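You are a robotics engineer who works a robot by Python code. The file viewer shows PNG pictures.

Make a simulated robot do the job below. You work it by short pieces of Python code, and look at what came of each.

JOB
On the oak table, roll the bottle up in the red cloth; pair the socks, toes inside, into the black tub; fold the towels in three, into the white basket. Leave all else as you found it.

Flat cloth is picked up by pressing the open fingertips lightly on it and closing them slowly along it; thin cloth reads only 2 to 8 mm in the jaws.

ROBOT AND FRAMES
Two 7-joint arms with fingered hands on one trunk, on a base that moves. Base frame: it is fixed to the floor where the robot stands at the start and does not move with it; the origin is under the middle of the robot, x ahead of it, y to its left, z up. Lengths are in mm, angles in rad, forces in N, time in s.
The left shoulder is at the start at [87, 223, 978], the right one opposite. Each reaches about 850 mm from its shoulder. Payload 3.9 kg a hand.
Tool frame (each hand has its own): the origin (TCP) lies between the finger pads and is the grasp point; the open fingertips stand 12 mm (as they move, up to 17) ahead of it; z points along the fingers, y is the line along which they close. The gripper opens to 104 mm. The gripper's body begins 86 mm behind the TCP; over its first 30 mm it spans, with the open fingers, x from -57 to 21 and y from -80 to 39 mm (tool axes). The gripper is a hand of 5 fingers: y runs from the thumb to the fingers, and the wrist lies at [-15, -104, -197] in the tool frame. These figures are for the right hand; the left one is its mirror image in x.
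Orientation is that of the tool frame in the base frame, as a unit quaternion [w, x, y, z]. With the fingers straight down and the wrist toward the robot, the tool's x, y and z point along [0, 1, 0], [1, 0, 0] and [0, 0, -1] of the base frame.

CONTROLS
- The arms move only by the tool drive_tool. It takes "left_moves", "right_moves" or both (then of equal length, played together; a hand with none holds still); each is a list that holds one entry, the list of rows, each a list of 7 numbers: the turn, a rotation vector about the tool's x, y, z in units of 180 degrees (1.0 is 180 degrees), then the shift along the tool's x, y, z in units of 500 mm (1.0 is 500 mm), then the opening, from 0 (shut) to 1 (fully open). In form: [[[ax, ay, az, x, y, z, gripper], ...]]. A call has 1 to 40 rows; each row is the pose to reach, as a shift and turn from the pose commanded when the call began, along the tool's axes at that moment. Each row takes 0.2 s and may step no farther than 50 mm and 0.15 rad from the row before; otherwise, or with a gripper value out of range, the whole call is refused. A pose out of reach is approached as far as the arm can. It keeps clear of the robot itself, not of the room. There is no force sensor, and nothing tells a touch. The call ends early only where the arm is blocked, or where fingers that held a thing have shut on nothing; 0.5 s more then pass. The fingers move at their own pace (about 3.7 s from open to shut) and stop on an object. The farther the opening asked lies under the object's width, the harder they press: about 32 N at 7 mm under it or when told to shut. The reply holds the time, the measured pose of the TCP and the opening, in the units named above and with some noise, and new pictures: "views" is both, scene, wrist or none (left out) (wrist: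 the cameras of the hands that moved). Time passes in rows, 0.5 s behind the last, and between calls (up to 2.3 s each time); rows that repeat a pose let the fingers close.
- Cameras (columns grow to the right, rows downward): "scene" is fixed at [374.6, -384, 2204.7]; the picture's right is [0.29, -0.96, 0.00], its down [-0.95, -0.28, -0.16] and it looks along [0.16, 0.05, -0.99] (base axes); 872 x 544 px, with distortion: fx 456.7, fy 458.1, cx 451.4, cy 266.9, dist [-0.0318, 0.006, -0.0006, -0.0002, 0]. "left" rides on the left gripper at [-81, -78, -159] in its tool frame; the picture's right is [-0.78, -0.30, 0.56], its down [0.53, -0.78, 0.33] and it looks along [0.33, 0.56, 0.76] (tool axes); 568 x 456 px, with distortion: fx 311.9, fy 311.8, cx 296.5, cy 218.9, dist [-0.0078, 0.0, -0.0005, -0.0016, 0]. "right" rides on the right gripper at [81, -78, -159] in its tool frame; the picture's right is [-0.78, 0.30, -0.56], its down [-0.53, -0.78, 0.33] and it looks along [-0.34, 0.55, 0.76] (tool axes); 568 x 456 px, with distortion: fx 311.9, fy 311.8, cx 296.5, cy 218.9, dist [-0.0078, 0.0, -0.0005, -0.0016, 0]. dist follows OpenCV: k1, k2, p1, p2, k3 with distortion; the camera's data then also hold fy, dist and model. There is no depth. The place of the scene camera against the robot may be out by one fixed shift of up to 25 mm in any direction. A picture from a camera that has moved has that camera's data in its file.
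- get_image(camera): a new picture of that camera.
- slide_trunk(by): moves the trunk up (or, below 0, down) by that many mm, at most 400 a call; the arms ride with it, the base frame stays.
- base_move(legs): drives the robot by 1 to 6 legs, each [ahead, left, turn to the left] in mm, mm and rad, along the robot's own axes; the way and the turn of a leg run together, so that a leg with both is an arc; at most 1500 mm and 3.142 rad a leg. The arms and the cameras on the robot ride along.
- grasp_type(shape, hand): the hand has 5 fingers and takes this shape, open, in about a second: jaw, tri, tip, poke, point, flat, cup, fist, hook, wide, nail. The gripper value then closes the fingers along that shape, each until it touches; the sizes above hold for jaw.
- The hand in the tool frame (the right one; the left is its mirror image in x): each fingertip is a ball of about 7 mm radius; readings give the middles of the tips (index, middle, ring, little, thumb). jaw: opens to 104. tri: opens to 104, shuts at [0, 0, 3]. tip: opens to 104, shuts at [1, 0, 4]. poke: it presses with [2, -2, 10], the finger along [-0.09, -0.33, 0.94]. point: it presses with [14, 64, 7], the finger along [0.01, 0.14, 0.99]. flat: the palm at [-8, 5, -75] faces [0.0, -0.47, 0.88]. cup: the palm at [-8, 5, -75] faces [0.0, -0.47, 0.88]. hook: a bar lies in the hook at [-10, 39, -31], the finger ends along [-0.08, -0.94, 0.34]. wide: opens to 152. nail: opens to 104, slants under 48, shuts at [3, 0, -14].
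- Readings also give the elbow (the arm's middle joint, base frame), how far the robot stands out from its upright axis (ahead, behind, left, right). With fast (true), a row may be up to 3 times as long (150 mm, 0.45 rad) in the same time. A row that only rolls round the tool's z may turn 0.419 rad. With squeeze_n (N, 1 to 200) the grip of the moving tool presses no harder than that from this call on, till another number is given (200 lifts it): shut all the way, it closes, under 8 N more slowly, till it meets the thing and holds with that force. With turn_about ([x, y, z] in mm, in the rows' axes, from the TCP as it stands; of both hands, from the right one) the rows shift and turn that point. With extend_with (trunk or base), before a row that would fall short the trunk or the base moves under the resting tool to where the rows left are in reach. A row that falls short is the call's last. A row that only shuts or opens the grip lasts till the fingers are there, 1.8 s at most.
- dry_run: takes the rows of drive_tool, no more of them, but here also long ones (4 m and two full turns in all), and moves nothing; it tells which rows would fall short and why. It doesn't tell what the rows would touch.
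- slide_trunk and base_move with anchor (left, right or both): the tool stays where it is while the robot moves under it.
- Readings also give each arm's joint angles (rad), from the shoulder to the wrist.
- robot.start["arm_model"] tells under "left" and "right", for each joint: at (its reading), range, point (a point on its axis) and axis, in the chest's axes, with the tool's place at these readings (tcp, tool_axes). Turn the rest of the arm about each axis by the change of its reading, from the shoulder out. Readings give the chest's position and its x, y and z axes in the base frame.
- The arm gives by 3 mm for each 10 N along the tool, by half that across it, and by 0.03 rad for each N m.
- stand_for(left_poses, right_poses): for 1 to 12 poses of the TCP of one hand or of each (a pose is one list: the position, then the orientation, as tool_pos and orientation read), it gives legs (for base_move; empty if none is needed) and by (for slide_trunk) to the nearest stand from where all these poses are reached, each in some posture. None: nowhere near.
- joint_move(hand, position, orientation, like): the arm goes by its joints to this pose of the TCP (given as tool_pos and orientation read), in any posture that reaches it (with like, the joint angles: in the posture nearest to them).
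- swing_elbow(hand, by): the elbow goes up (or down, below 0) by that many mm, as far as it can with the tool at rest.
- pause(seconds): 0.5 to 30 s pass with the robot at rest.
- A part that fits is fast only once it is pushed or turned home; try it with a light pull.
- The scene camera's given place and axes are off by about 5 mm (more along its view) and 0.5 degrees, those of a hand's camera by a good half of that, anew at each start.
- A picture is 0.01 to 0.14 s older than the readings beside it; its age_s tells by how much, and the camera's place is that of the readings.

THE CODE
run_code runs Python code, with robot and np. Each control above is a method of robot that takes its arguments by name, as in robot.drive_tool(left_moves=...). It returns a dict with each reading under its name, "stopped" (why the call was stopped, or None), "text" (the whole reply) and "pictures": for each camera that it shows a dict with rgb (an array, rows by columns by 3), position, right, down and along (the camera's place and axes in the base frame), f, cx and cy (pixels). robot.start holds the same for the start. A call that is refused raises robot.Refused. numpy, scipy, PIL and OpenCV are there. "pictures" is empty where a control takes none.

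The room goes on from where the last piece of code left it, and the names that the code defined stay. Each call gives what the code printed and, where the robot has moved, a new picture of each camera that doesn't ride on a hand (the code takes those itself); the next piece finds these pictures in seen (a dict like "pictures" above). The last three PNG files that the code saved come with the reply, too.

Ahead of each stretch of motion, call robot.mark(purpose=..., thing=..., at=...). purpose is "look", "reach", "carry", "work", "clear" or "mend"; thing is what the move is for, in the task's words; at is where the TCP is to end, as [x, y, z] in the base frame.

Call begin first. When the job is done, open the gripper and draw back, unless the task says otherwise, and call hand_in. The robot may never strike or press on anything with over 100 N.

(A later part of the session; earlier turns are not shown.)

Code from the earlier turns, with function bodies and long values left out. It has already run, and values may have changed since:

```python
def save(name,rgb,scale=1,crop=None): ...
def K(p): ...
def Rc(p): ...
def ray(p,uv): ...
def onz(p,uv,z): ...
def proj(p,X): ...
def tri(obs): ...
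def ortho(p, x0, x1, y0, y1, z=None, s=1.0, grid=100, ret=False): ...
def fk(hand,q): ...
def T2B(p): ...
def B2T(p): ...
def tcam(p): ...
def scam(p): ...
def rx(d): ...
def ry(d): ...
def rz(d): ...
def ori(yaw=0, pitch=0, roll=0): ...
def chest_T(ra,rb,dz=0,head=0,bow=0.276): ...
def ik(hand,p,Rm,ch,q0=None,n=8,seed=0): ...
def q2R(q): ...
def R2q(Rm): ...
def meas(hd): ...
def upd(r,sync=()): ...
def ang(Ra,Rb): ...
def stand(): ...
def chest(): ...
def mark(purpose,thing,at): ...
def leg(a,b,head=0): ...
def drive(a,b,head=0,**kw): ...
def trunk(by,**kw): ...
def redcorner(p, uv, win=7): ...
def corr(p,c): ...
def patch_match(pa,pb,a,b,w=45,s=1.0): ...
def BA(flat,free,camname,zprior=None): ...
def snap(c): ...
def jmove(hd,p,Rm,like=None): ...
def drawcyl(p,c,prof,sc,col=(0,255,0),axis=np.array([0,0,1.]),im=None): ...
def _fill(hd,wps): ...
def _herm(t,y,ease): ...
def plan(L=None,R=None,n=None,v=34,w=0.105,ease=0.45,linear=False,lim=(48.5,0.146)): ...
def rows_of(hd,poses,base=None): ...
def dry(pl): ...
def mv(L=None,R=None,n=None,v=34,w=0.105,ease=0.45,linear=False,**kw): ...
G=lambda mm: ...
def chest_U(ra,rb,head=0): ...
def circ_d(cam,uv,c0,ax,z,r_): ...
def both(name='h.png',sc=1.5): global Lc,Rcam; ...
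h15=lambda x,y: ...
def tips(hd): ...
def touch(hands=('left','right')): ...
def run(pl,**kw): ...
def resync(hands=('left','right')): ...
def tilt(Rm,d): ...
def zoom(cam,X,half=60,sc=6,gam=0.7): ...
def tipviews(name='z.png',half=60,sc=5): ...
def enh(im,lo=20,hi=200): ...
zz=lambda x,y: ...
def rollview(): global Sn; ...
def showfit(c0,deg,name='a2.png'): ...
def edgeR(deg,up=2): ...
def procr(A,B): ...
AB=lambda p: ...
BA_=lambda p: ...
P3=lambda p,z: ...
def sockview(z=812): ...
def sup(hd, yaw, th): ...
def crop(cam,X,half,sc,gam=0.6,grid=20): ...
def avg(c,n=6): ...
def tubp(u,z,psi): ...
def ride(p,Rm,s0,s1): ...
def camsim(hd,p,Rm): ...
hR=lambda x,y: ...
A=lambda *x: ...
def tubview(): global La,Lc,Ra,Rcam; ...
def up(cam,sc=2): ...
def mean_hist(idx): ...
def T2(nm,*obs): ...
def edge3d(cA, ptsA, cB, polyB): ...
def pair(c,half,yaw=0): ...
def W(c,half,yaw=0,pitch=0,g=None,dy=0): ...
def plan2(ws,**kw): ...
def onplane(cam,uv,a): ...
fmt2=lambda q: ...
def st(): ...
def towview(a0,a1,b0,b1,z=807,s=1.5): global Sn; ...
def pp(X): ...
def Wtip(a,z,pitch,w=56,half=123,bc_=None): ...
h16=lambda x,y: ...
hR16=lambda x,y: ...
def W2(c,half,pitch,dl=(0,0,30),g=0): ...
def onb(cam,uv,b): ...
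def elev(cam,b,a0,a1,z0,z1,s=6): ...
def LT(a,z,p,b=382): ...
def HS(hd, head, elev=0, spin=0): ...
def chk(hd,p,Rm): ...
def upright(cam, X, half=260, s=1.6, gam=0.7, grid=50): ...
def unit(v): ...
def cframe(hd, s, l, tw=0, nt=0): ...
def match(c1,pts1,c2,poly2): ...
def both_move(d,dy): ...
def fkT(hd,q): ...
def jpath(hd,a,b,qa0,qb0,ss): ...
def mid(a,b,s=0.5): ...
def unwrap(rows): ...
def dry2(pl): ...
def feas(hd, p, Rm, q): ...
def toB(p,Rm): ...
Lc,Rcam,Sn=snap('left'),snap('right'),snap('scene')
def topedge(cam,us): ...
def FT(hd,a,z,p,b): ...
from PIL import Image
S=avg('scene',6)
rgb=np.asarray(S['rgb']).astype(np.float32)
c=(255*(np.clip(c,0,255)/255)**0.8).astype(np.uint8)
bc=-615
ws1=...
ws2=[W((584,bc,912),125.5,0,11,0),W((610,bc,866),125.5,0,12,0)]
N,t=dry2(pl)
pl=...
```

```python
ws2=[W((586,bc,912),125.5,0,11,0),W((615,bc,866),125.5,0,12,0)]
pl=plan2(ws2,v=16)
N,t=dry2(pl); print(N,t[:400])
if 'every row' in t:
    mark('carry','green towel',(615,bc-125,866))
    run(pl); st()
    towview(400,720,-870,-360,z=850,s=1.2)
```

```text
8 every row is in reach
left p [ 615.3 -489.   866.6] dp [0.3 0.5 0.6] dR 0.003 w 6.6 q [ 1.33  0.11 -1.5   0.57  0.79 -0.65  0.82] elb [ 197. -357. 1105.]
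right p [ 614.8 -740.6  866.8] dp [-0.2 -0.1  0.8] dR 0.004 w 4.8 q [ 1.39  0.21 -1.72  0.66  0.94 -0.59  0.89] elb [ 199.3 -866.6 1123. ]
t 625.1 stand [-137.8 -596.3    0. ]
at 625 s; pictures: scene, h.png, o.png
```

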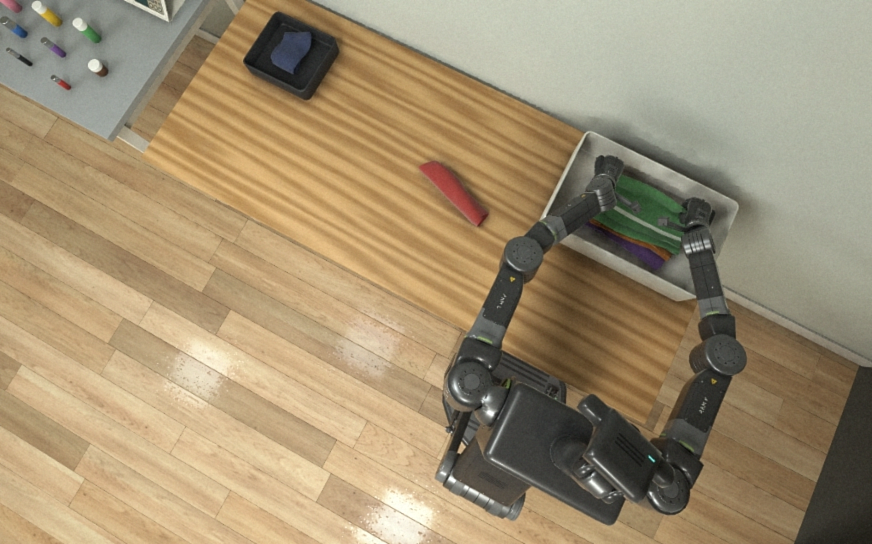

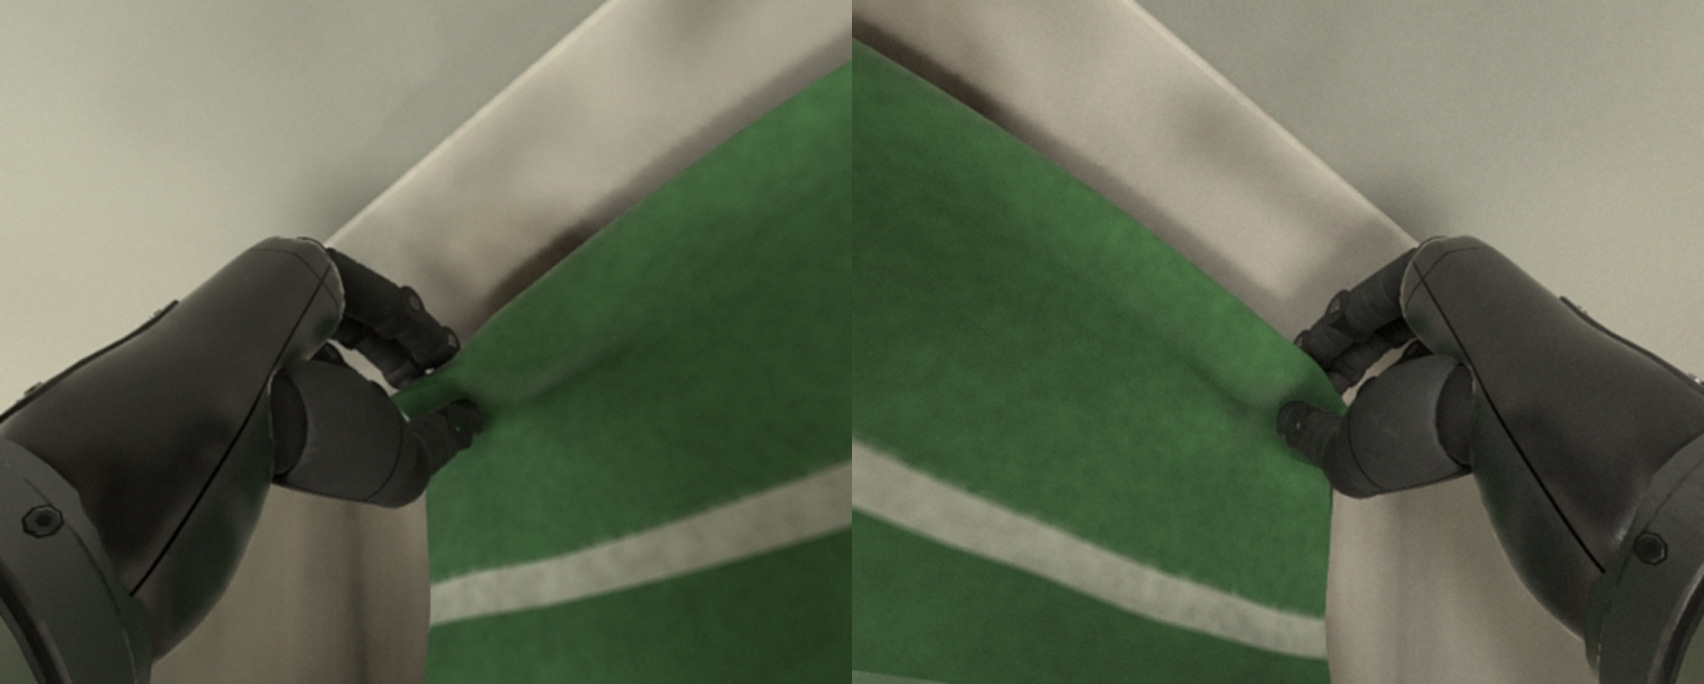

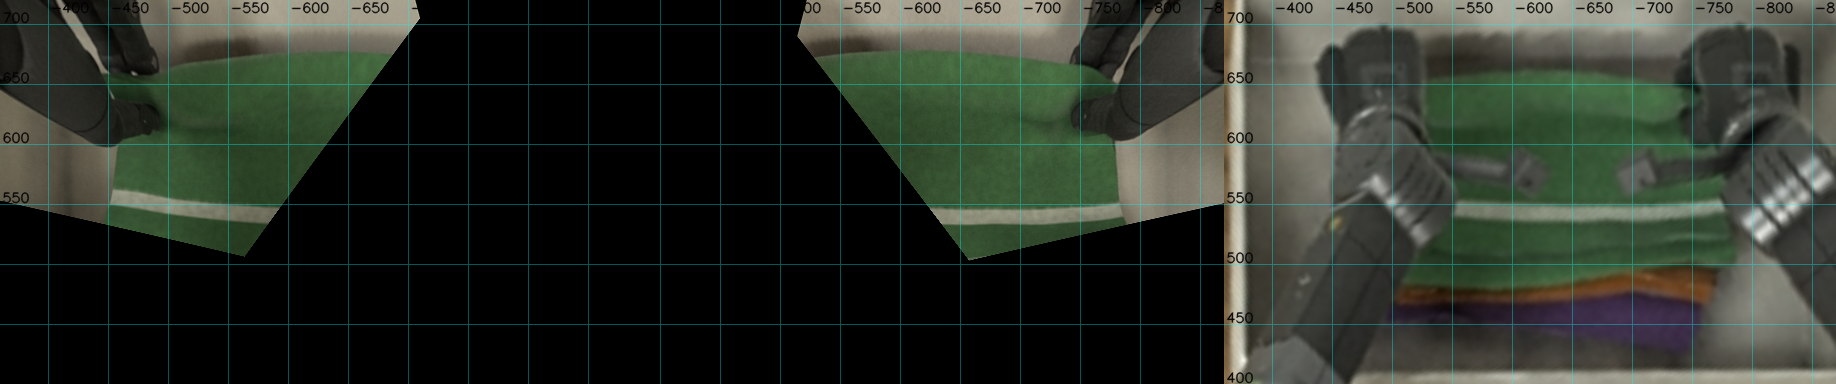

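```python
ws=[W((620,bc,870),125.5,0,13,G(28)),W((624,bc,893),126,0,18,G(44)),W((606,bc,965),128,0,20,G(50)),W((520,bc,1050),132,0,8,G(60))]
pl=plan2(ws,n=[6,4,4,6])
N,t=dry2(pl); print(N,t[:600])
if 'every row' in t:
    mark('clear','green towel',(520,bc-132,1050))
    run(pl); st()
    towview(400,720,-870,-360,z=850,s=1.2)
```

```text
20 every row is in reach
left p [ 519.3 -483.5 1050.2] dp [-0.7 -0.5  0.2] dR 0.001 w 59.3 q [ 1.6   0.46 -1.45  1.36  0.92 -1.21  0.98] elb [ 183.  -245.7 1195. ]
right p [ 519.8 -747.  1051. ] dp [-0.2  0.   1. ] dR 0.005 w 59.0 q [ 1.77  0.55 -1.71  1.39  1.07 -1.06  1.02] elb [ 168.5 -972.2 1238. ]
t 629.6 stand [-137.8 -596.3    0. ]
at 630 s; pictures: scene, h.png, o.png
```

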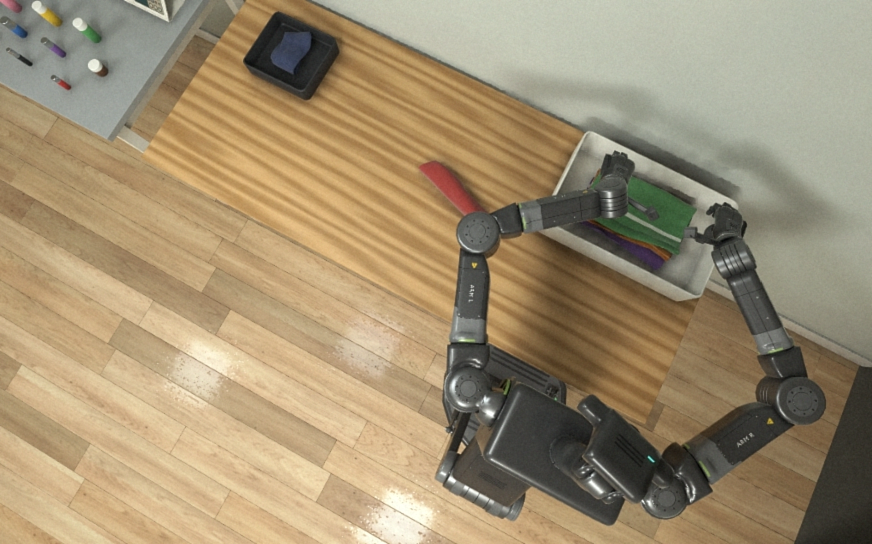

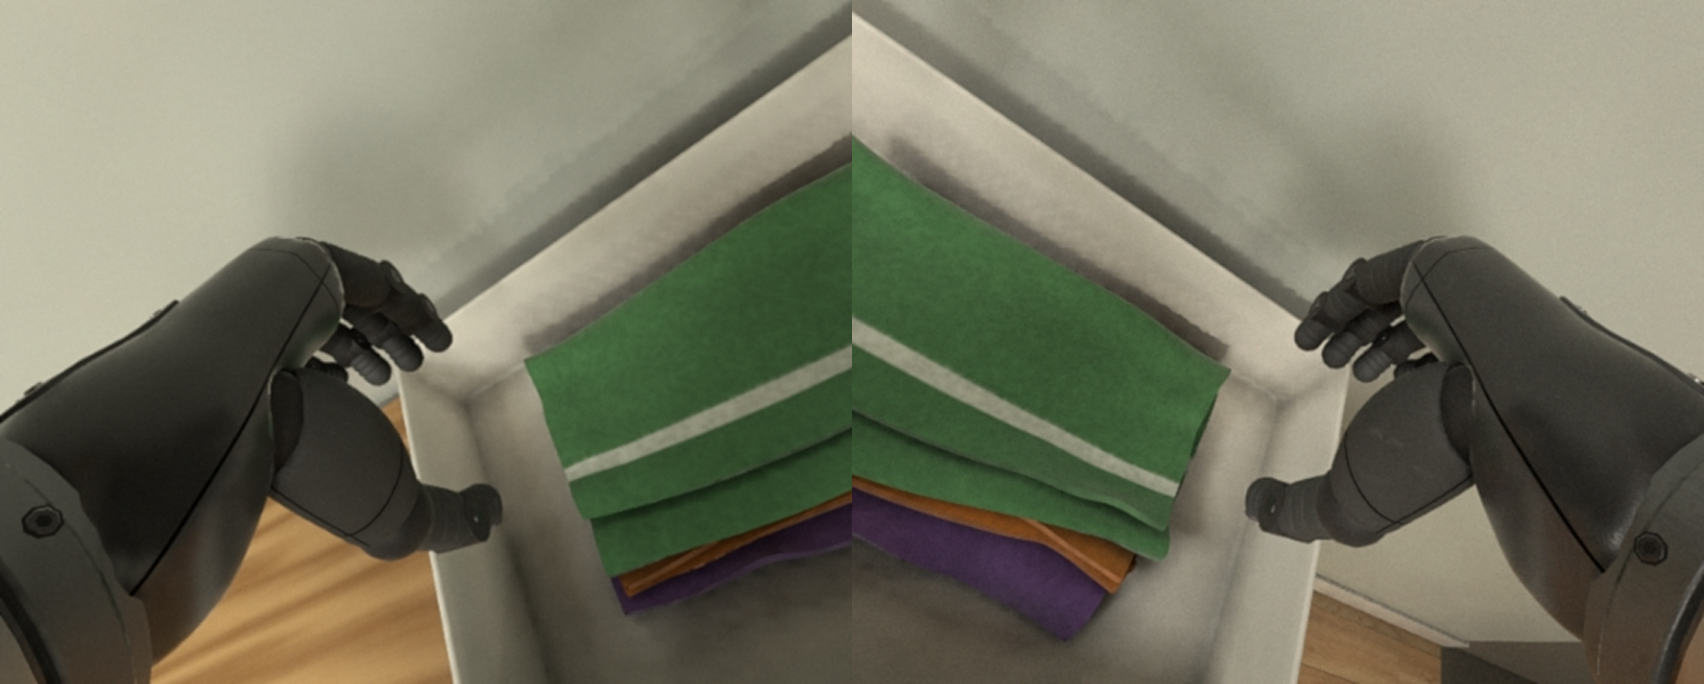

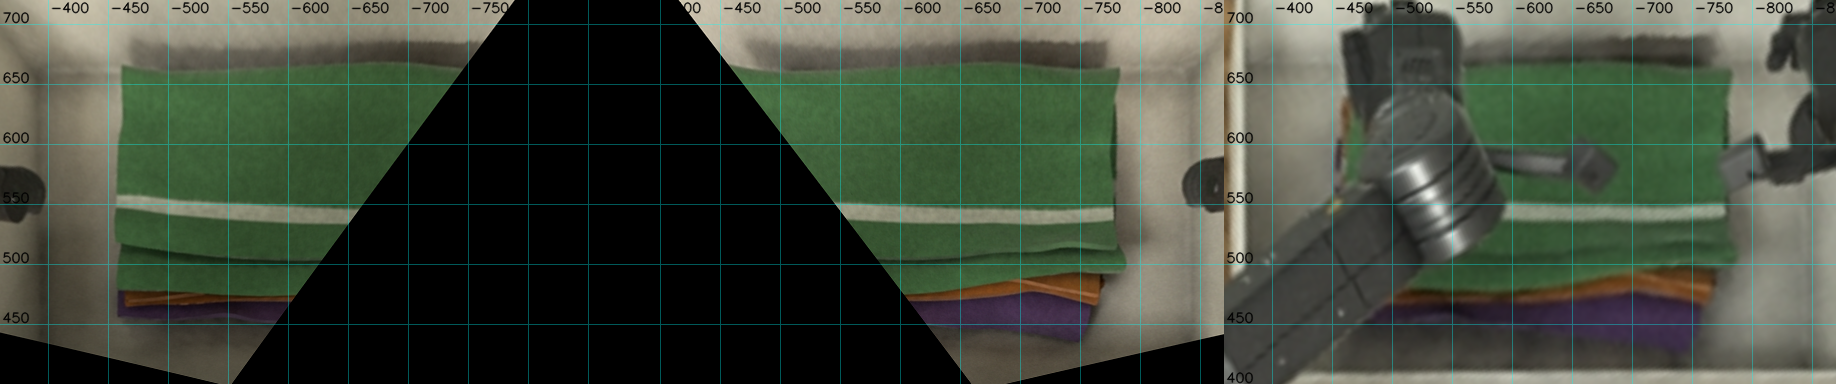

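```python
ws=[W((400,-606,1060),150,0,8,0.8),W((270,-598,1030),175,0,10,1.0)]
pl=plan2(ws,v=30)
N,t=dry2(pl); print(N,t[:600])
if 'every row' in t:
    mark('clear','green towel',(270,-773,1030))
    run(pl); st()
    S=avg('scene',8)
    s0=np.asarray(robot.start['pictures']['scene']['rgb'])
    s1=np.asarray(S['rgb']).astype(np.uint8)
    Image.fromarray(np.vstack([s0,s1])).resize((int(872*1.5),int(544*3)),Image.BICUBIC).save('cmp.png')
    both('h.png',1.5)
```

```text
9 every row is in reach
left p [ 269.8 -423.8 1030.6] dp [-0.2 -0.8  0.6] dR 0.003 w 101.8 q [ 1.55  0.98 -1.44  2.44  0.8  -1.54  1.44] elb [  77.9 -110.9 1184. ]
right p [ 268.8 -773.1 1030.9] dp [-1.2 -0.1  0.9] dR 0.003 w 96.6 q [ 1.83  1.   -1.75  2.45  0.84 -1.42  1.55] elb [   72.7 -1084.1  1232. ]
t 632.7 stand [-137.8 -596.3    0. ]
at 635 s; pictures: scene, cmp.png, h.png
```

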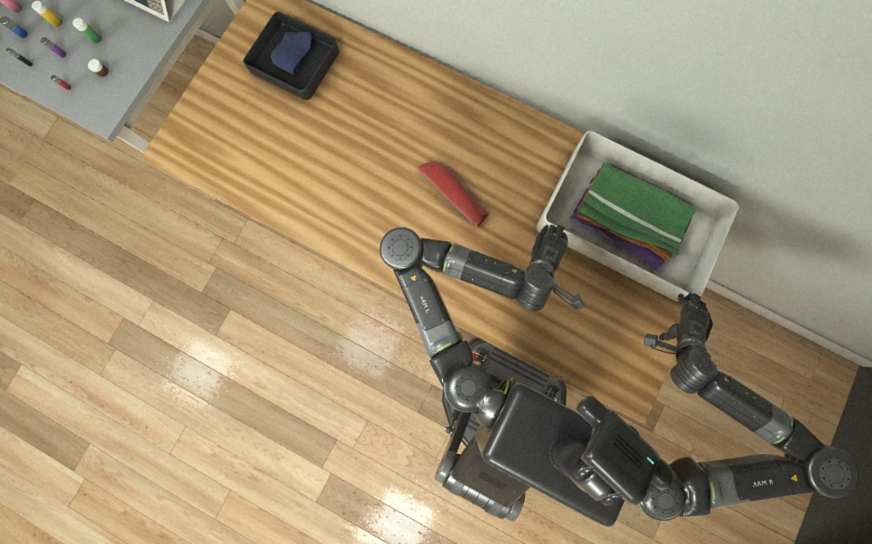

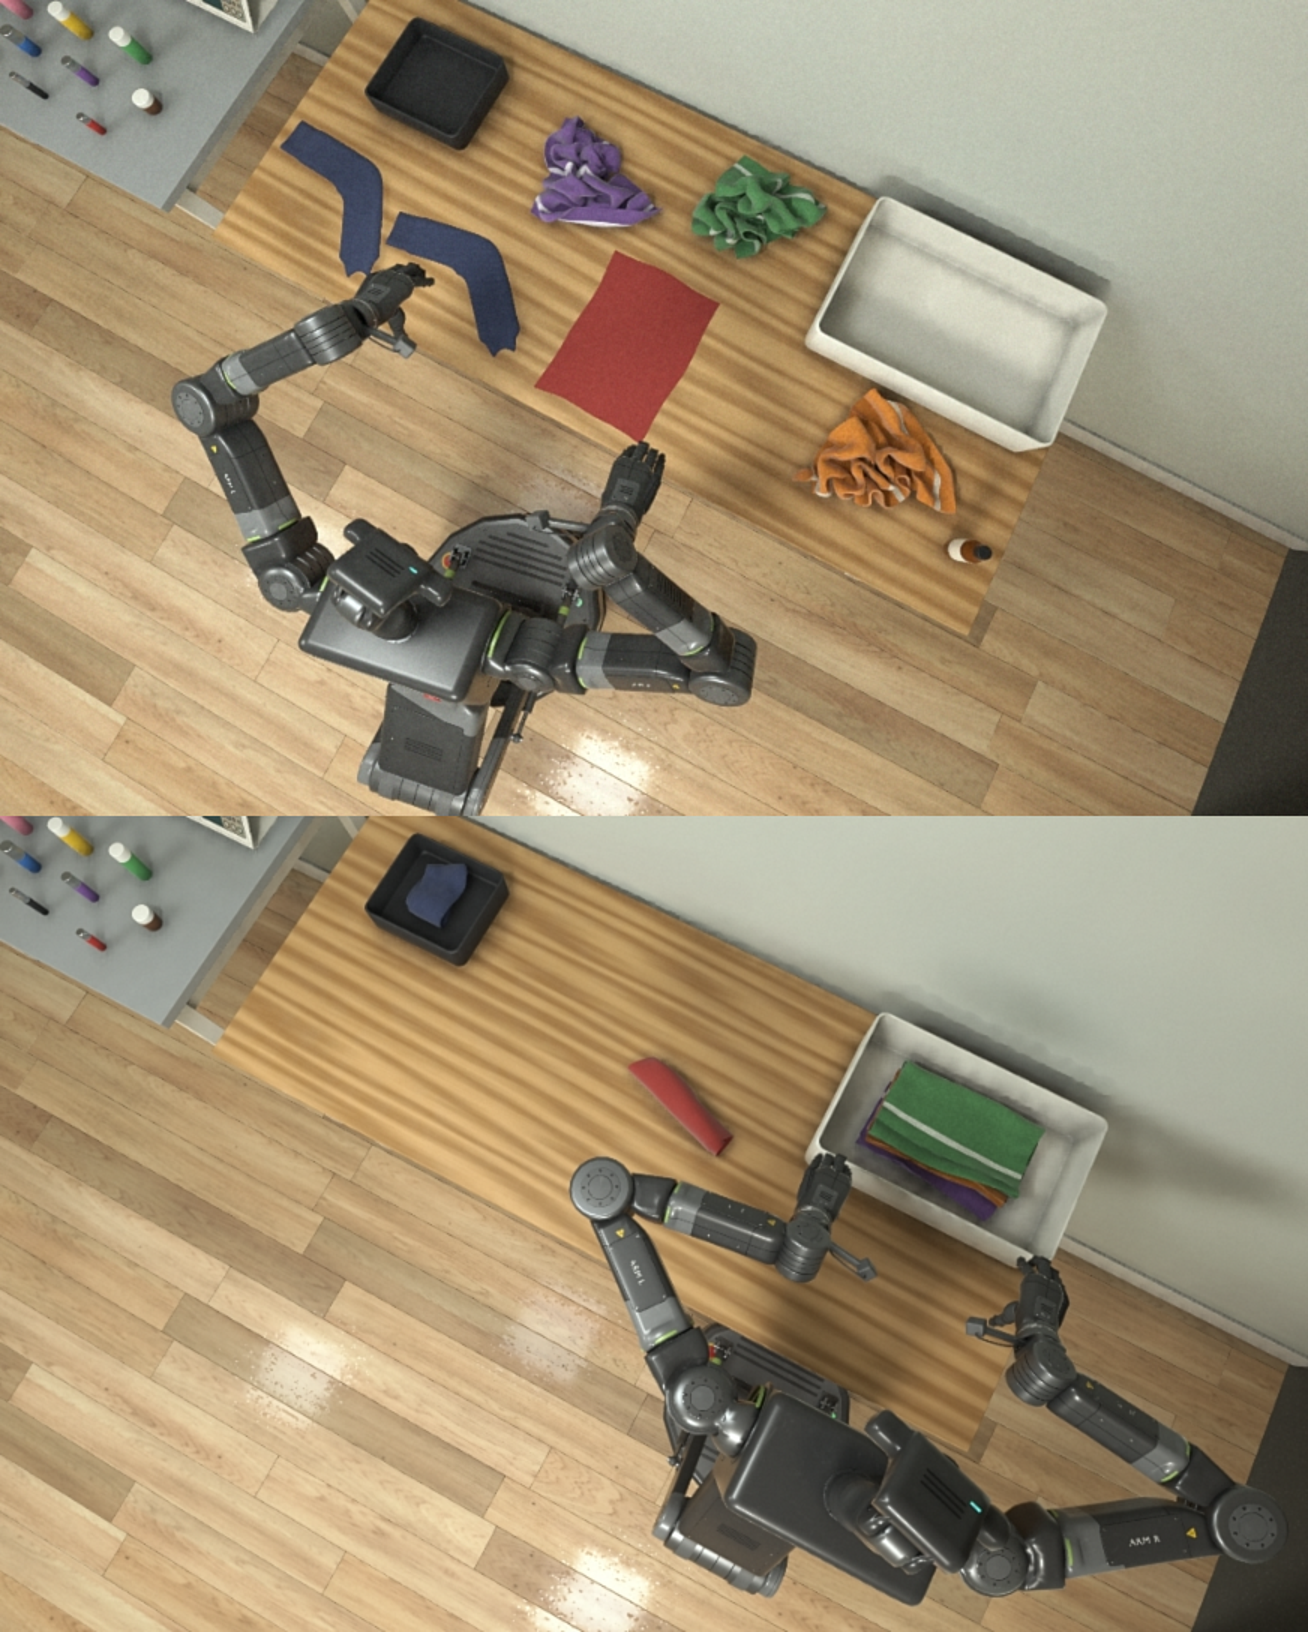

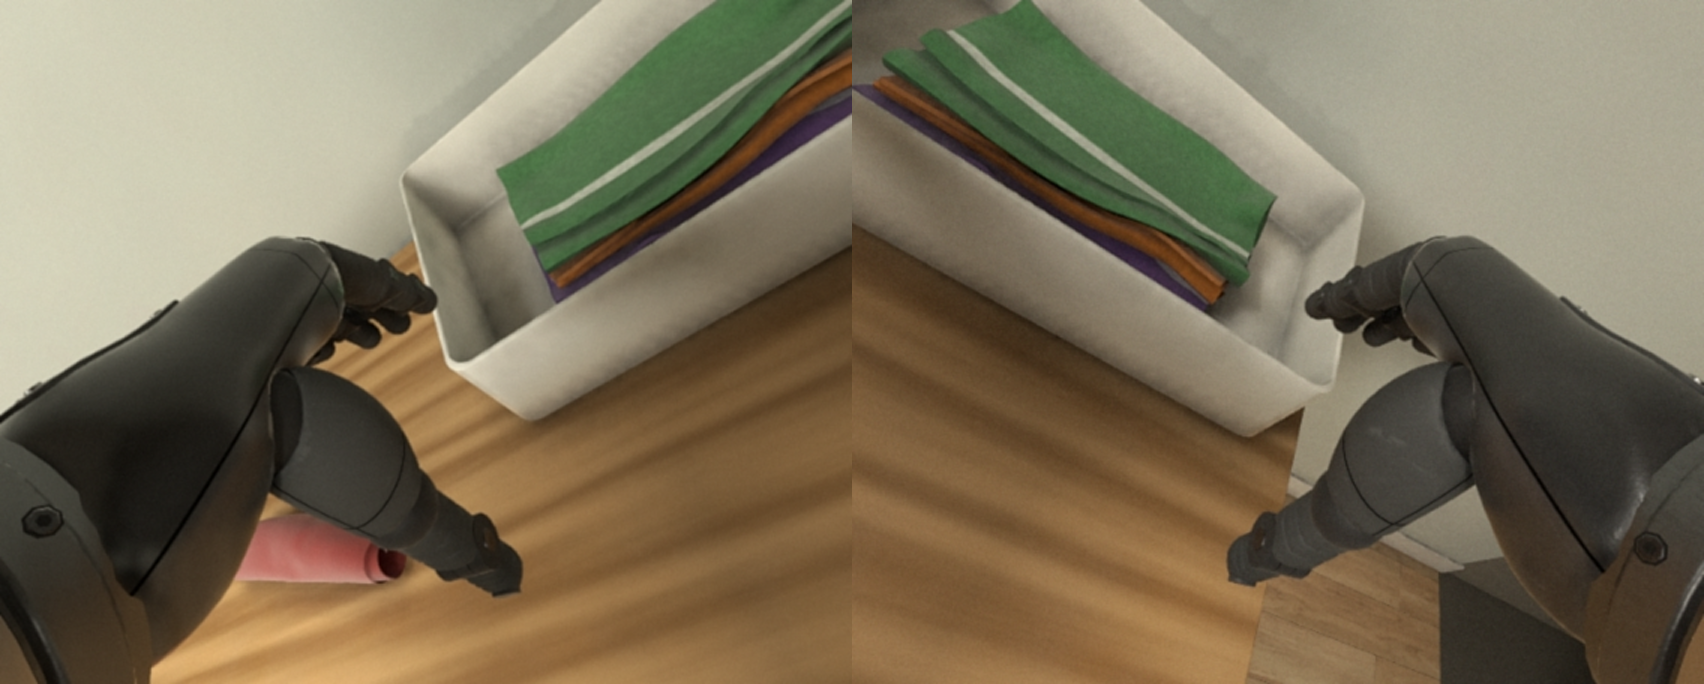

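```python
S=avg('scene',10)
rgb=np.asarray(S['rgb']).astype(np.float32)
def cz(y0,y1,x0,x1,H=600,g=0.75):
    c=(255*(np.clip(rgb[y0:y1,x0:x1],0,255)/255)**g).astype(np.uint8)
    return np.asarray(Image.fromarray(c).resize((int((x1-x0)*H/(y1-y0)),H),Image.BICUBIC))
Image.fromarray(np.hstack([cz(5,105,238,346,g=0.6),cz(150,236,408,500),cz(125,305,532,745)])).save('fin.png')
```

```text
at 638 s; pictures: fin.png
```

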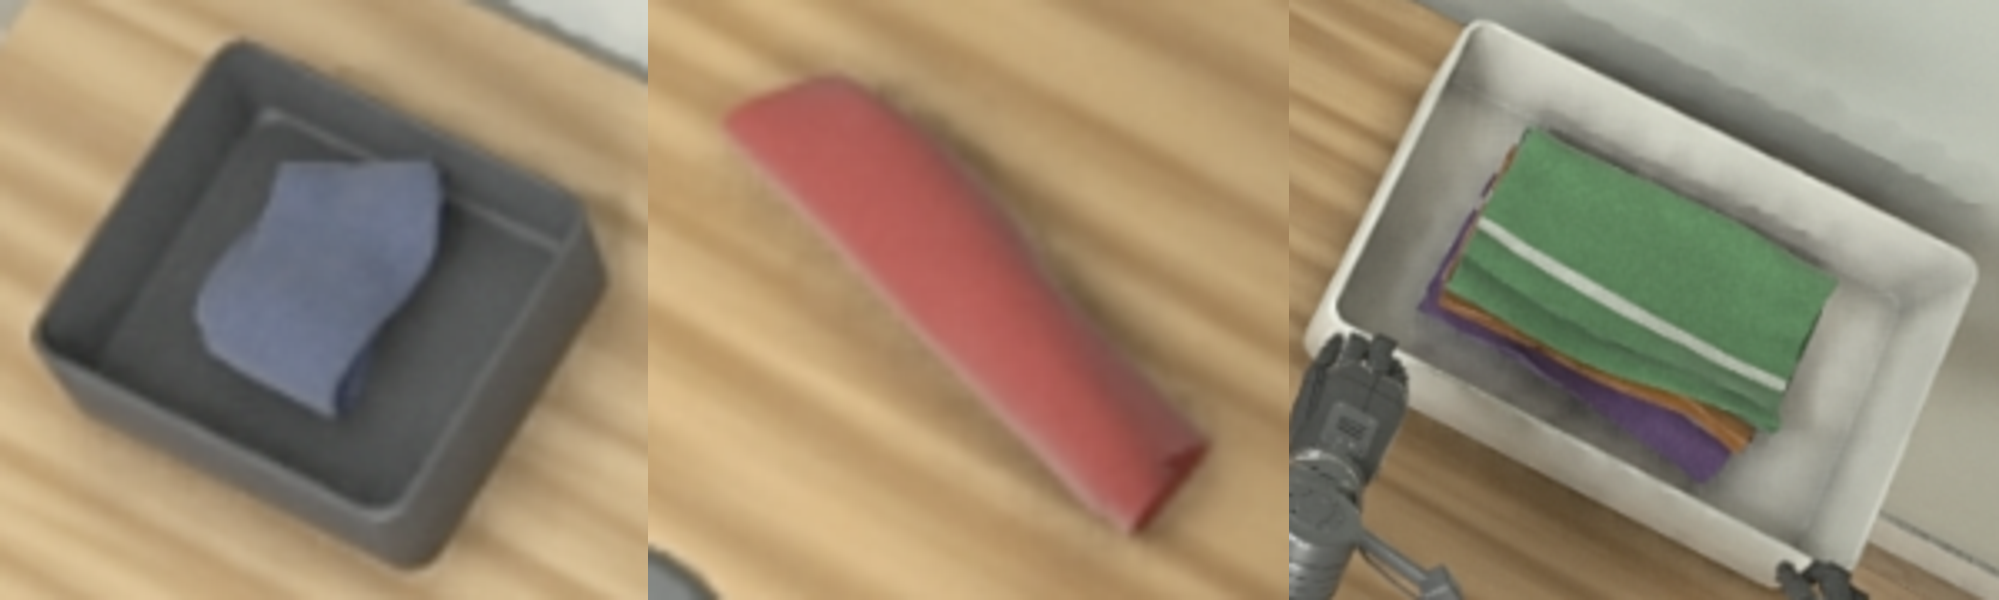

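Request:
hand_in()

```text
Handed in.
```

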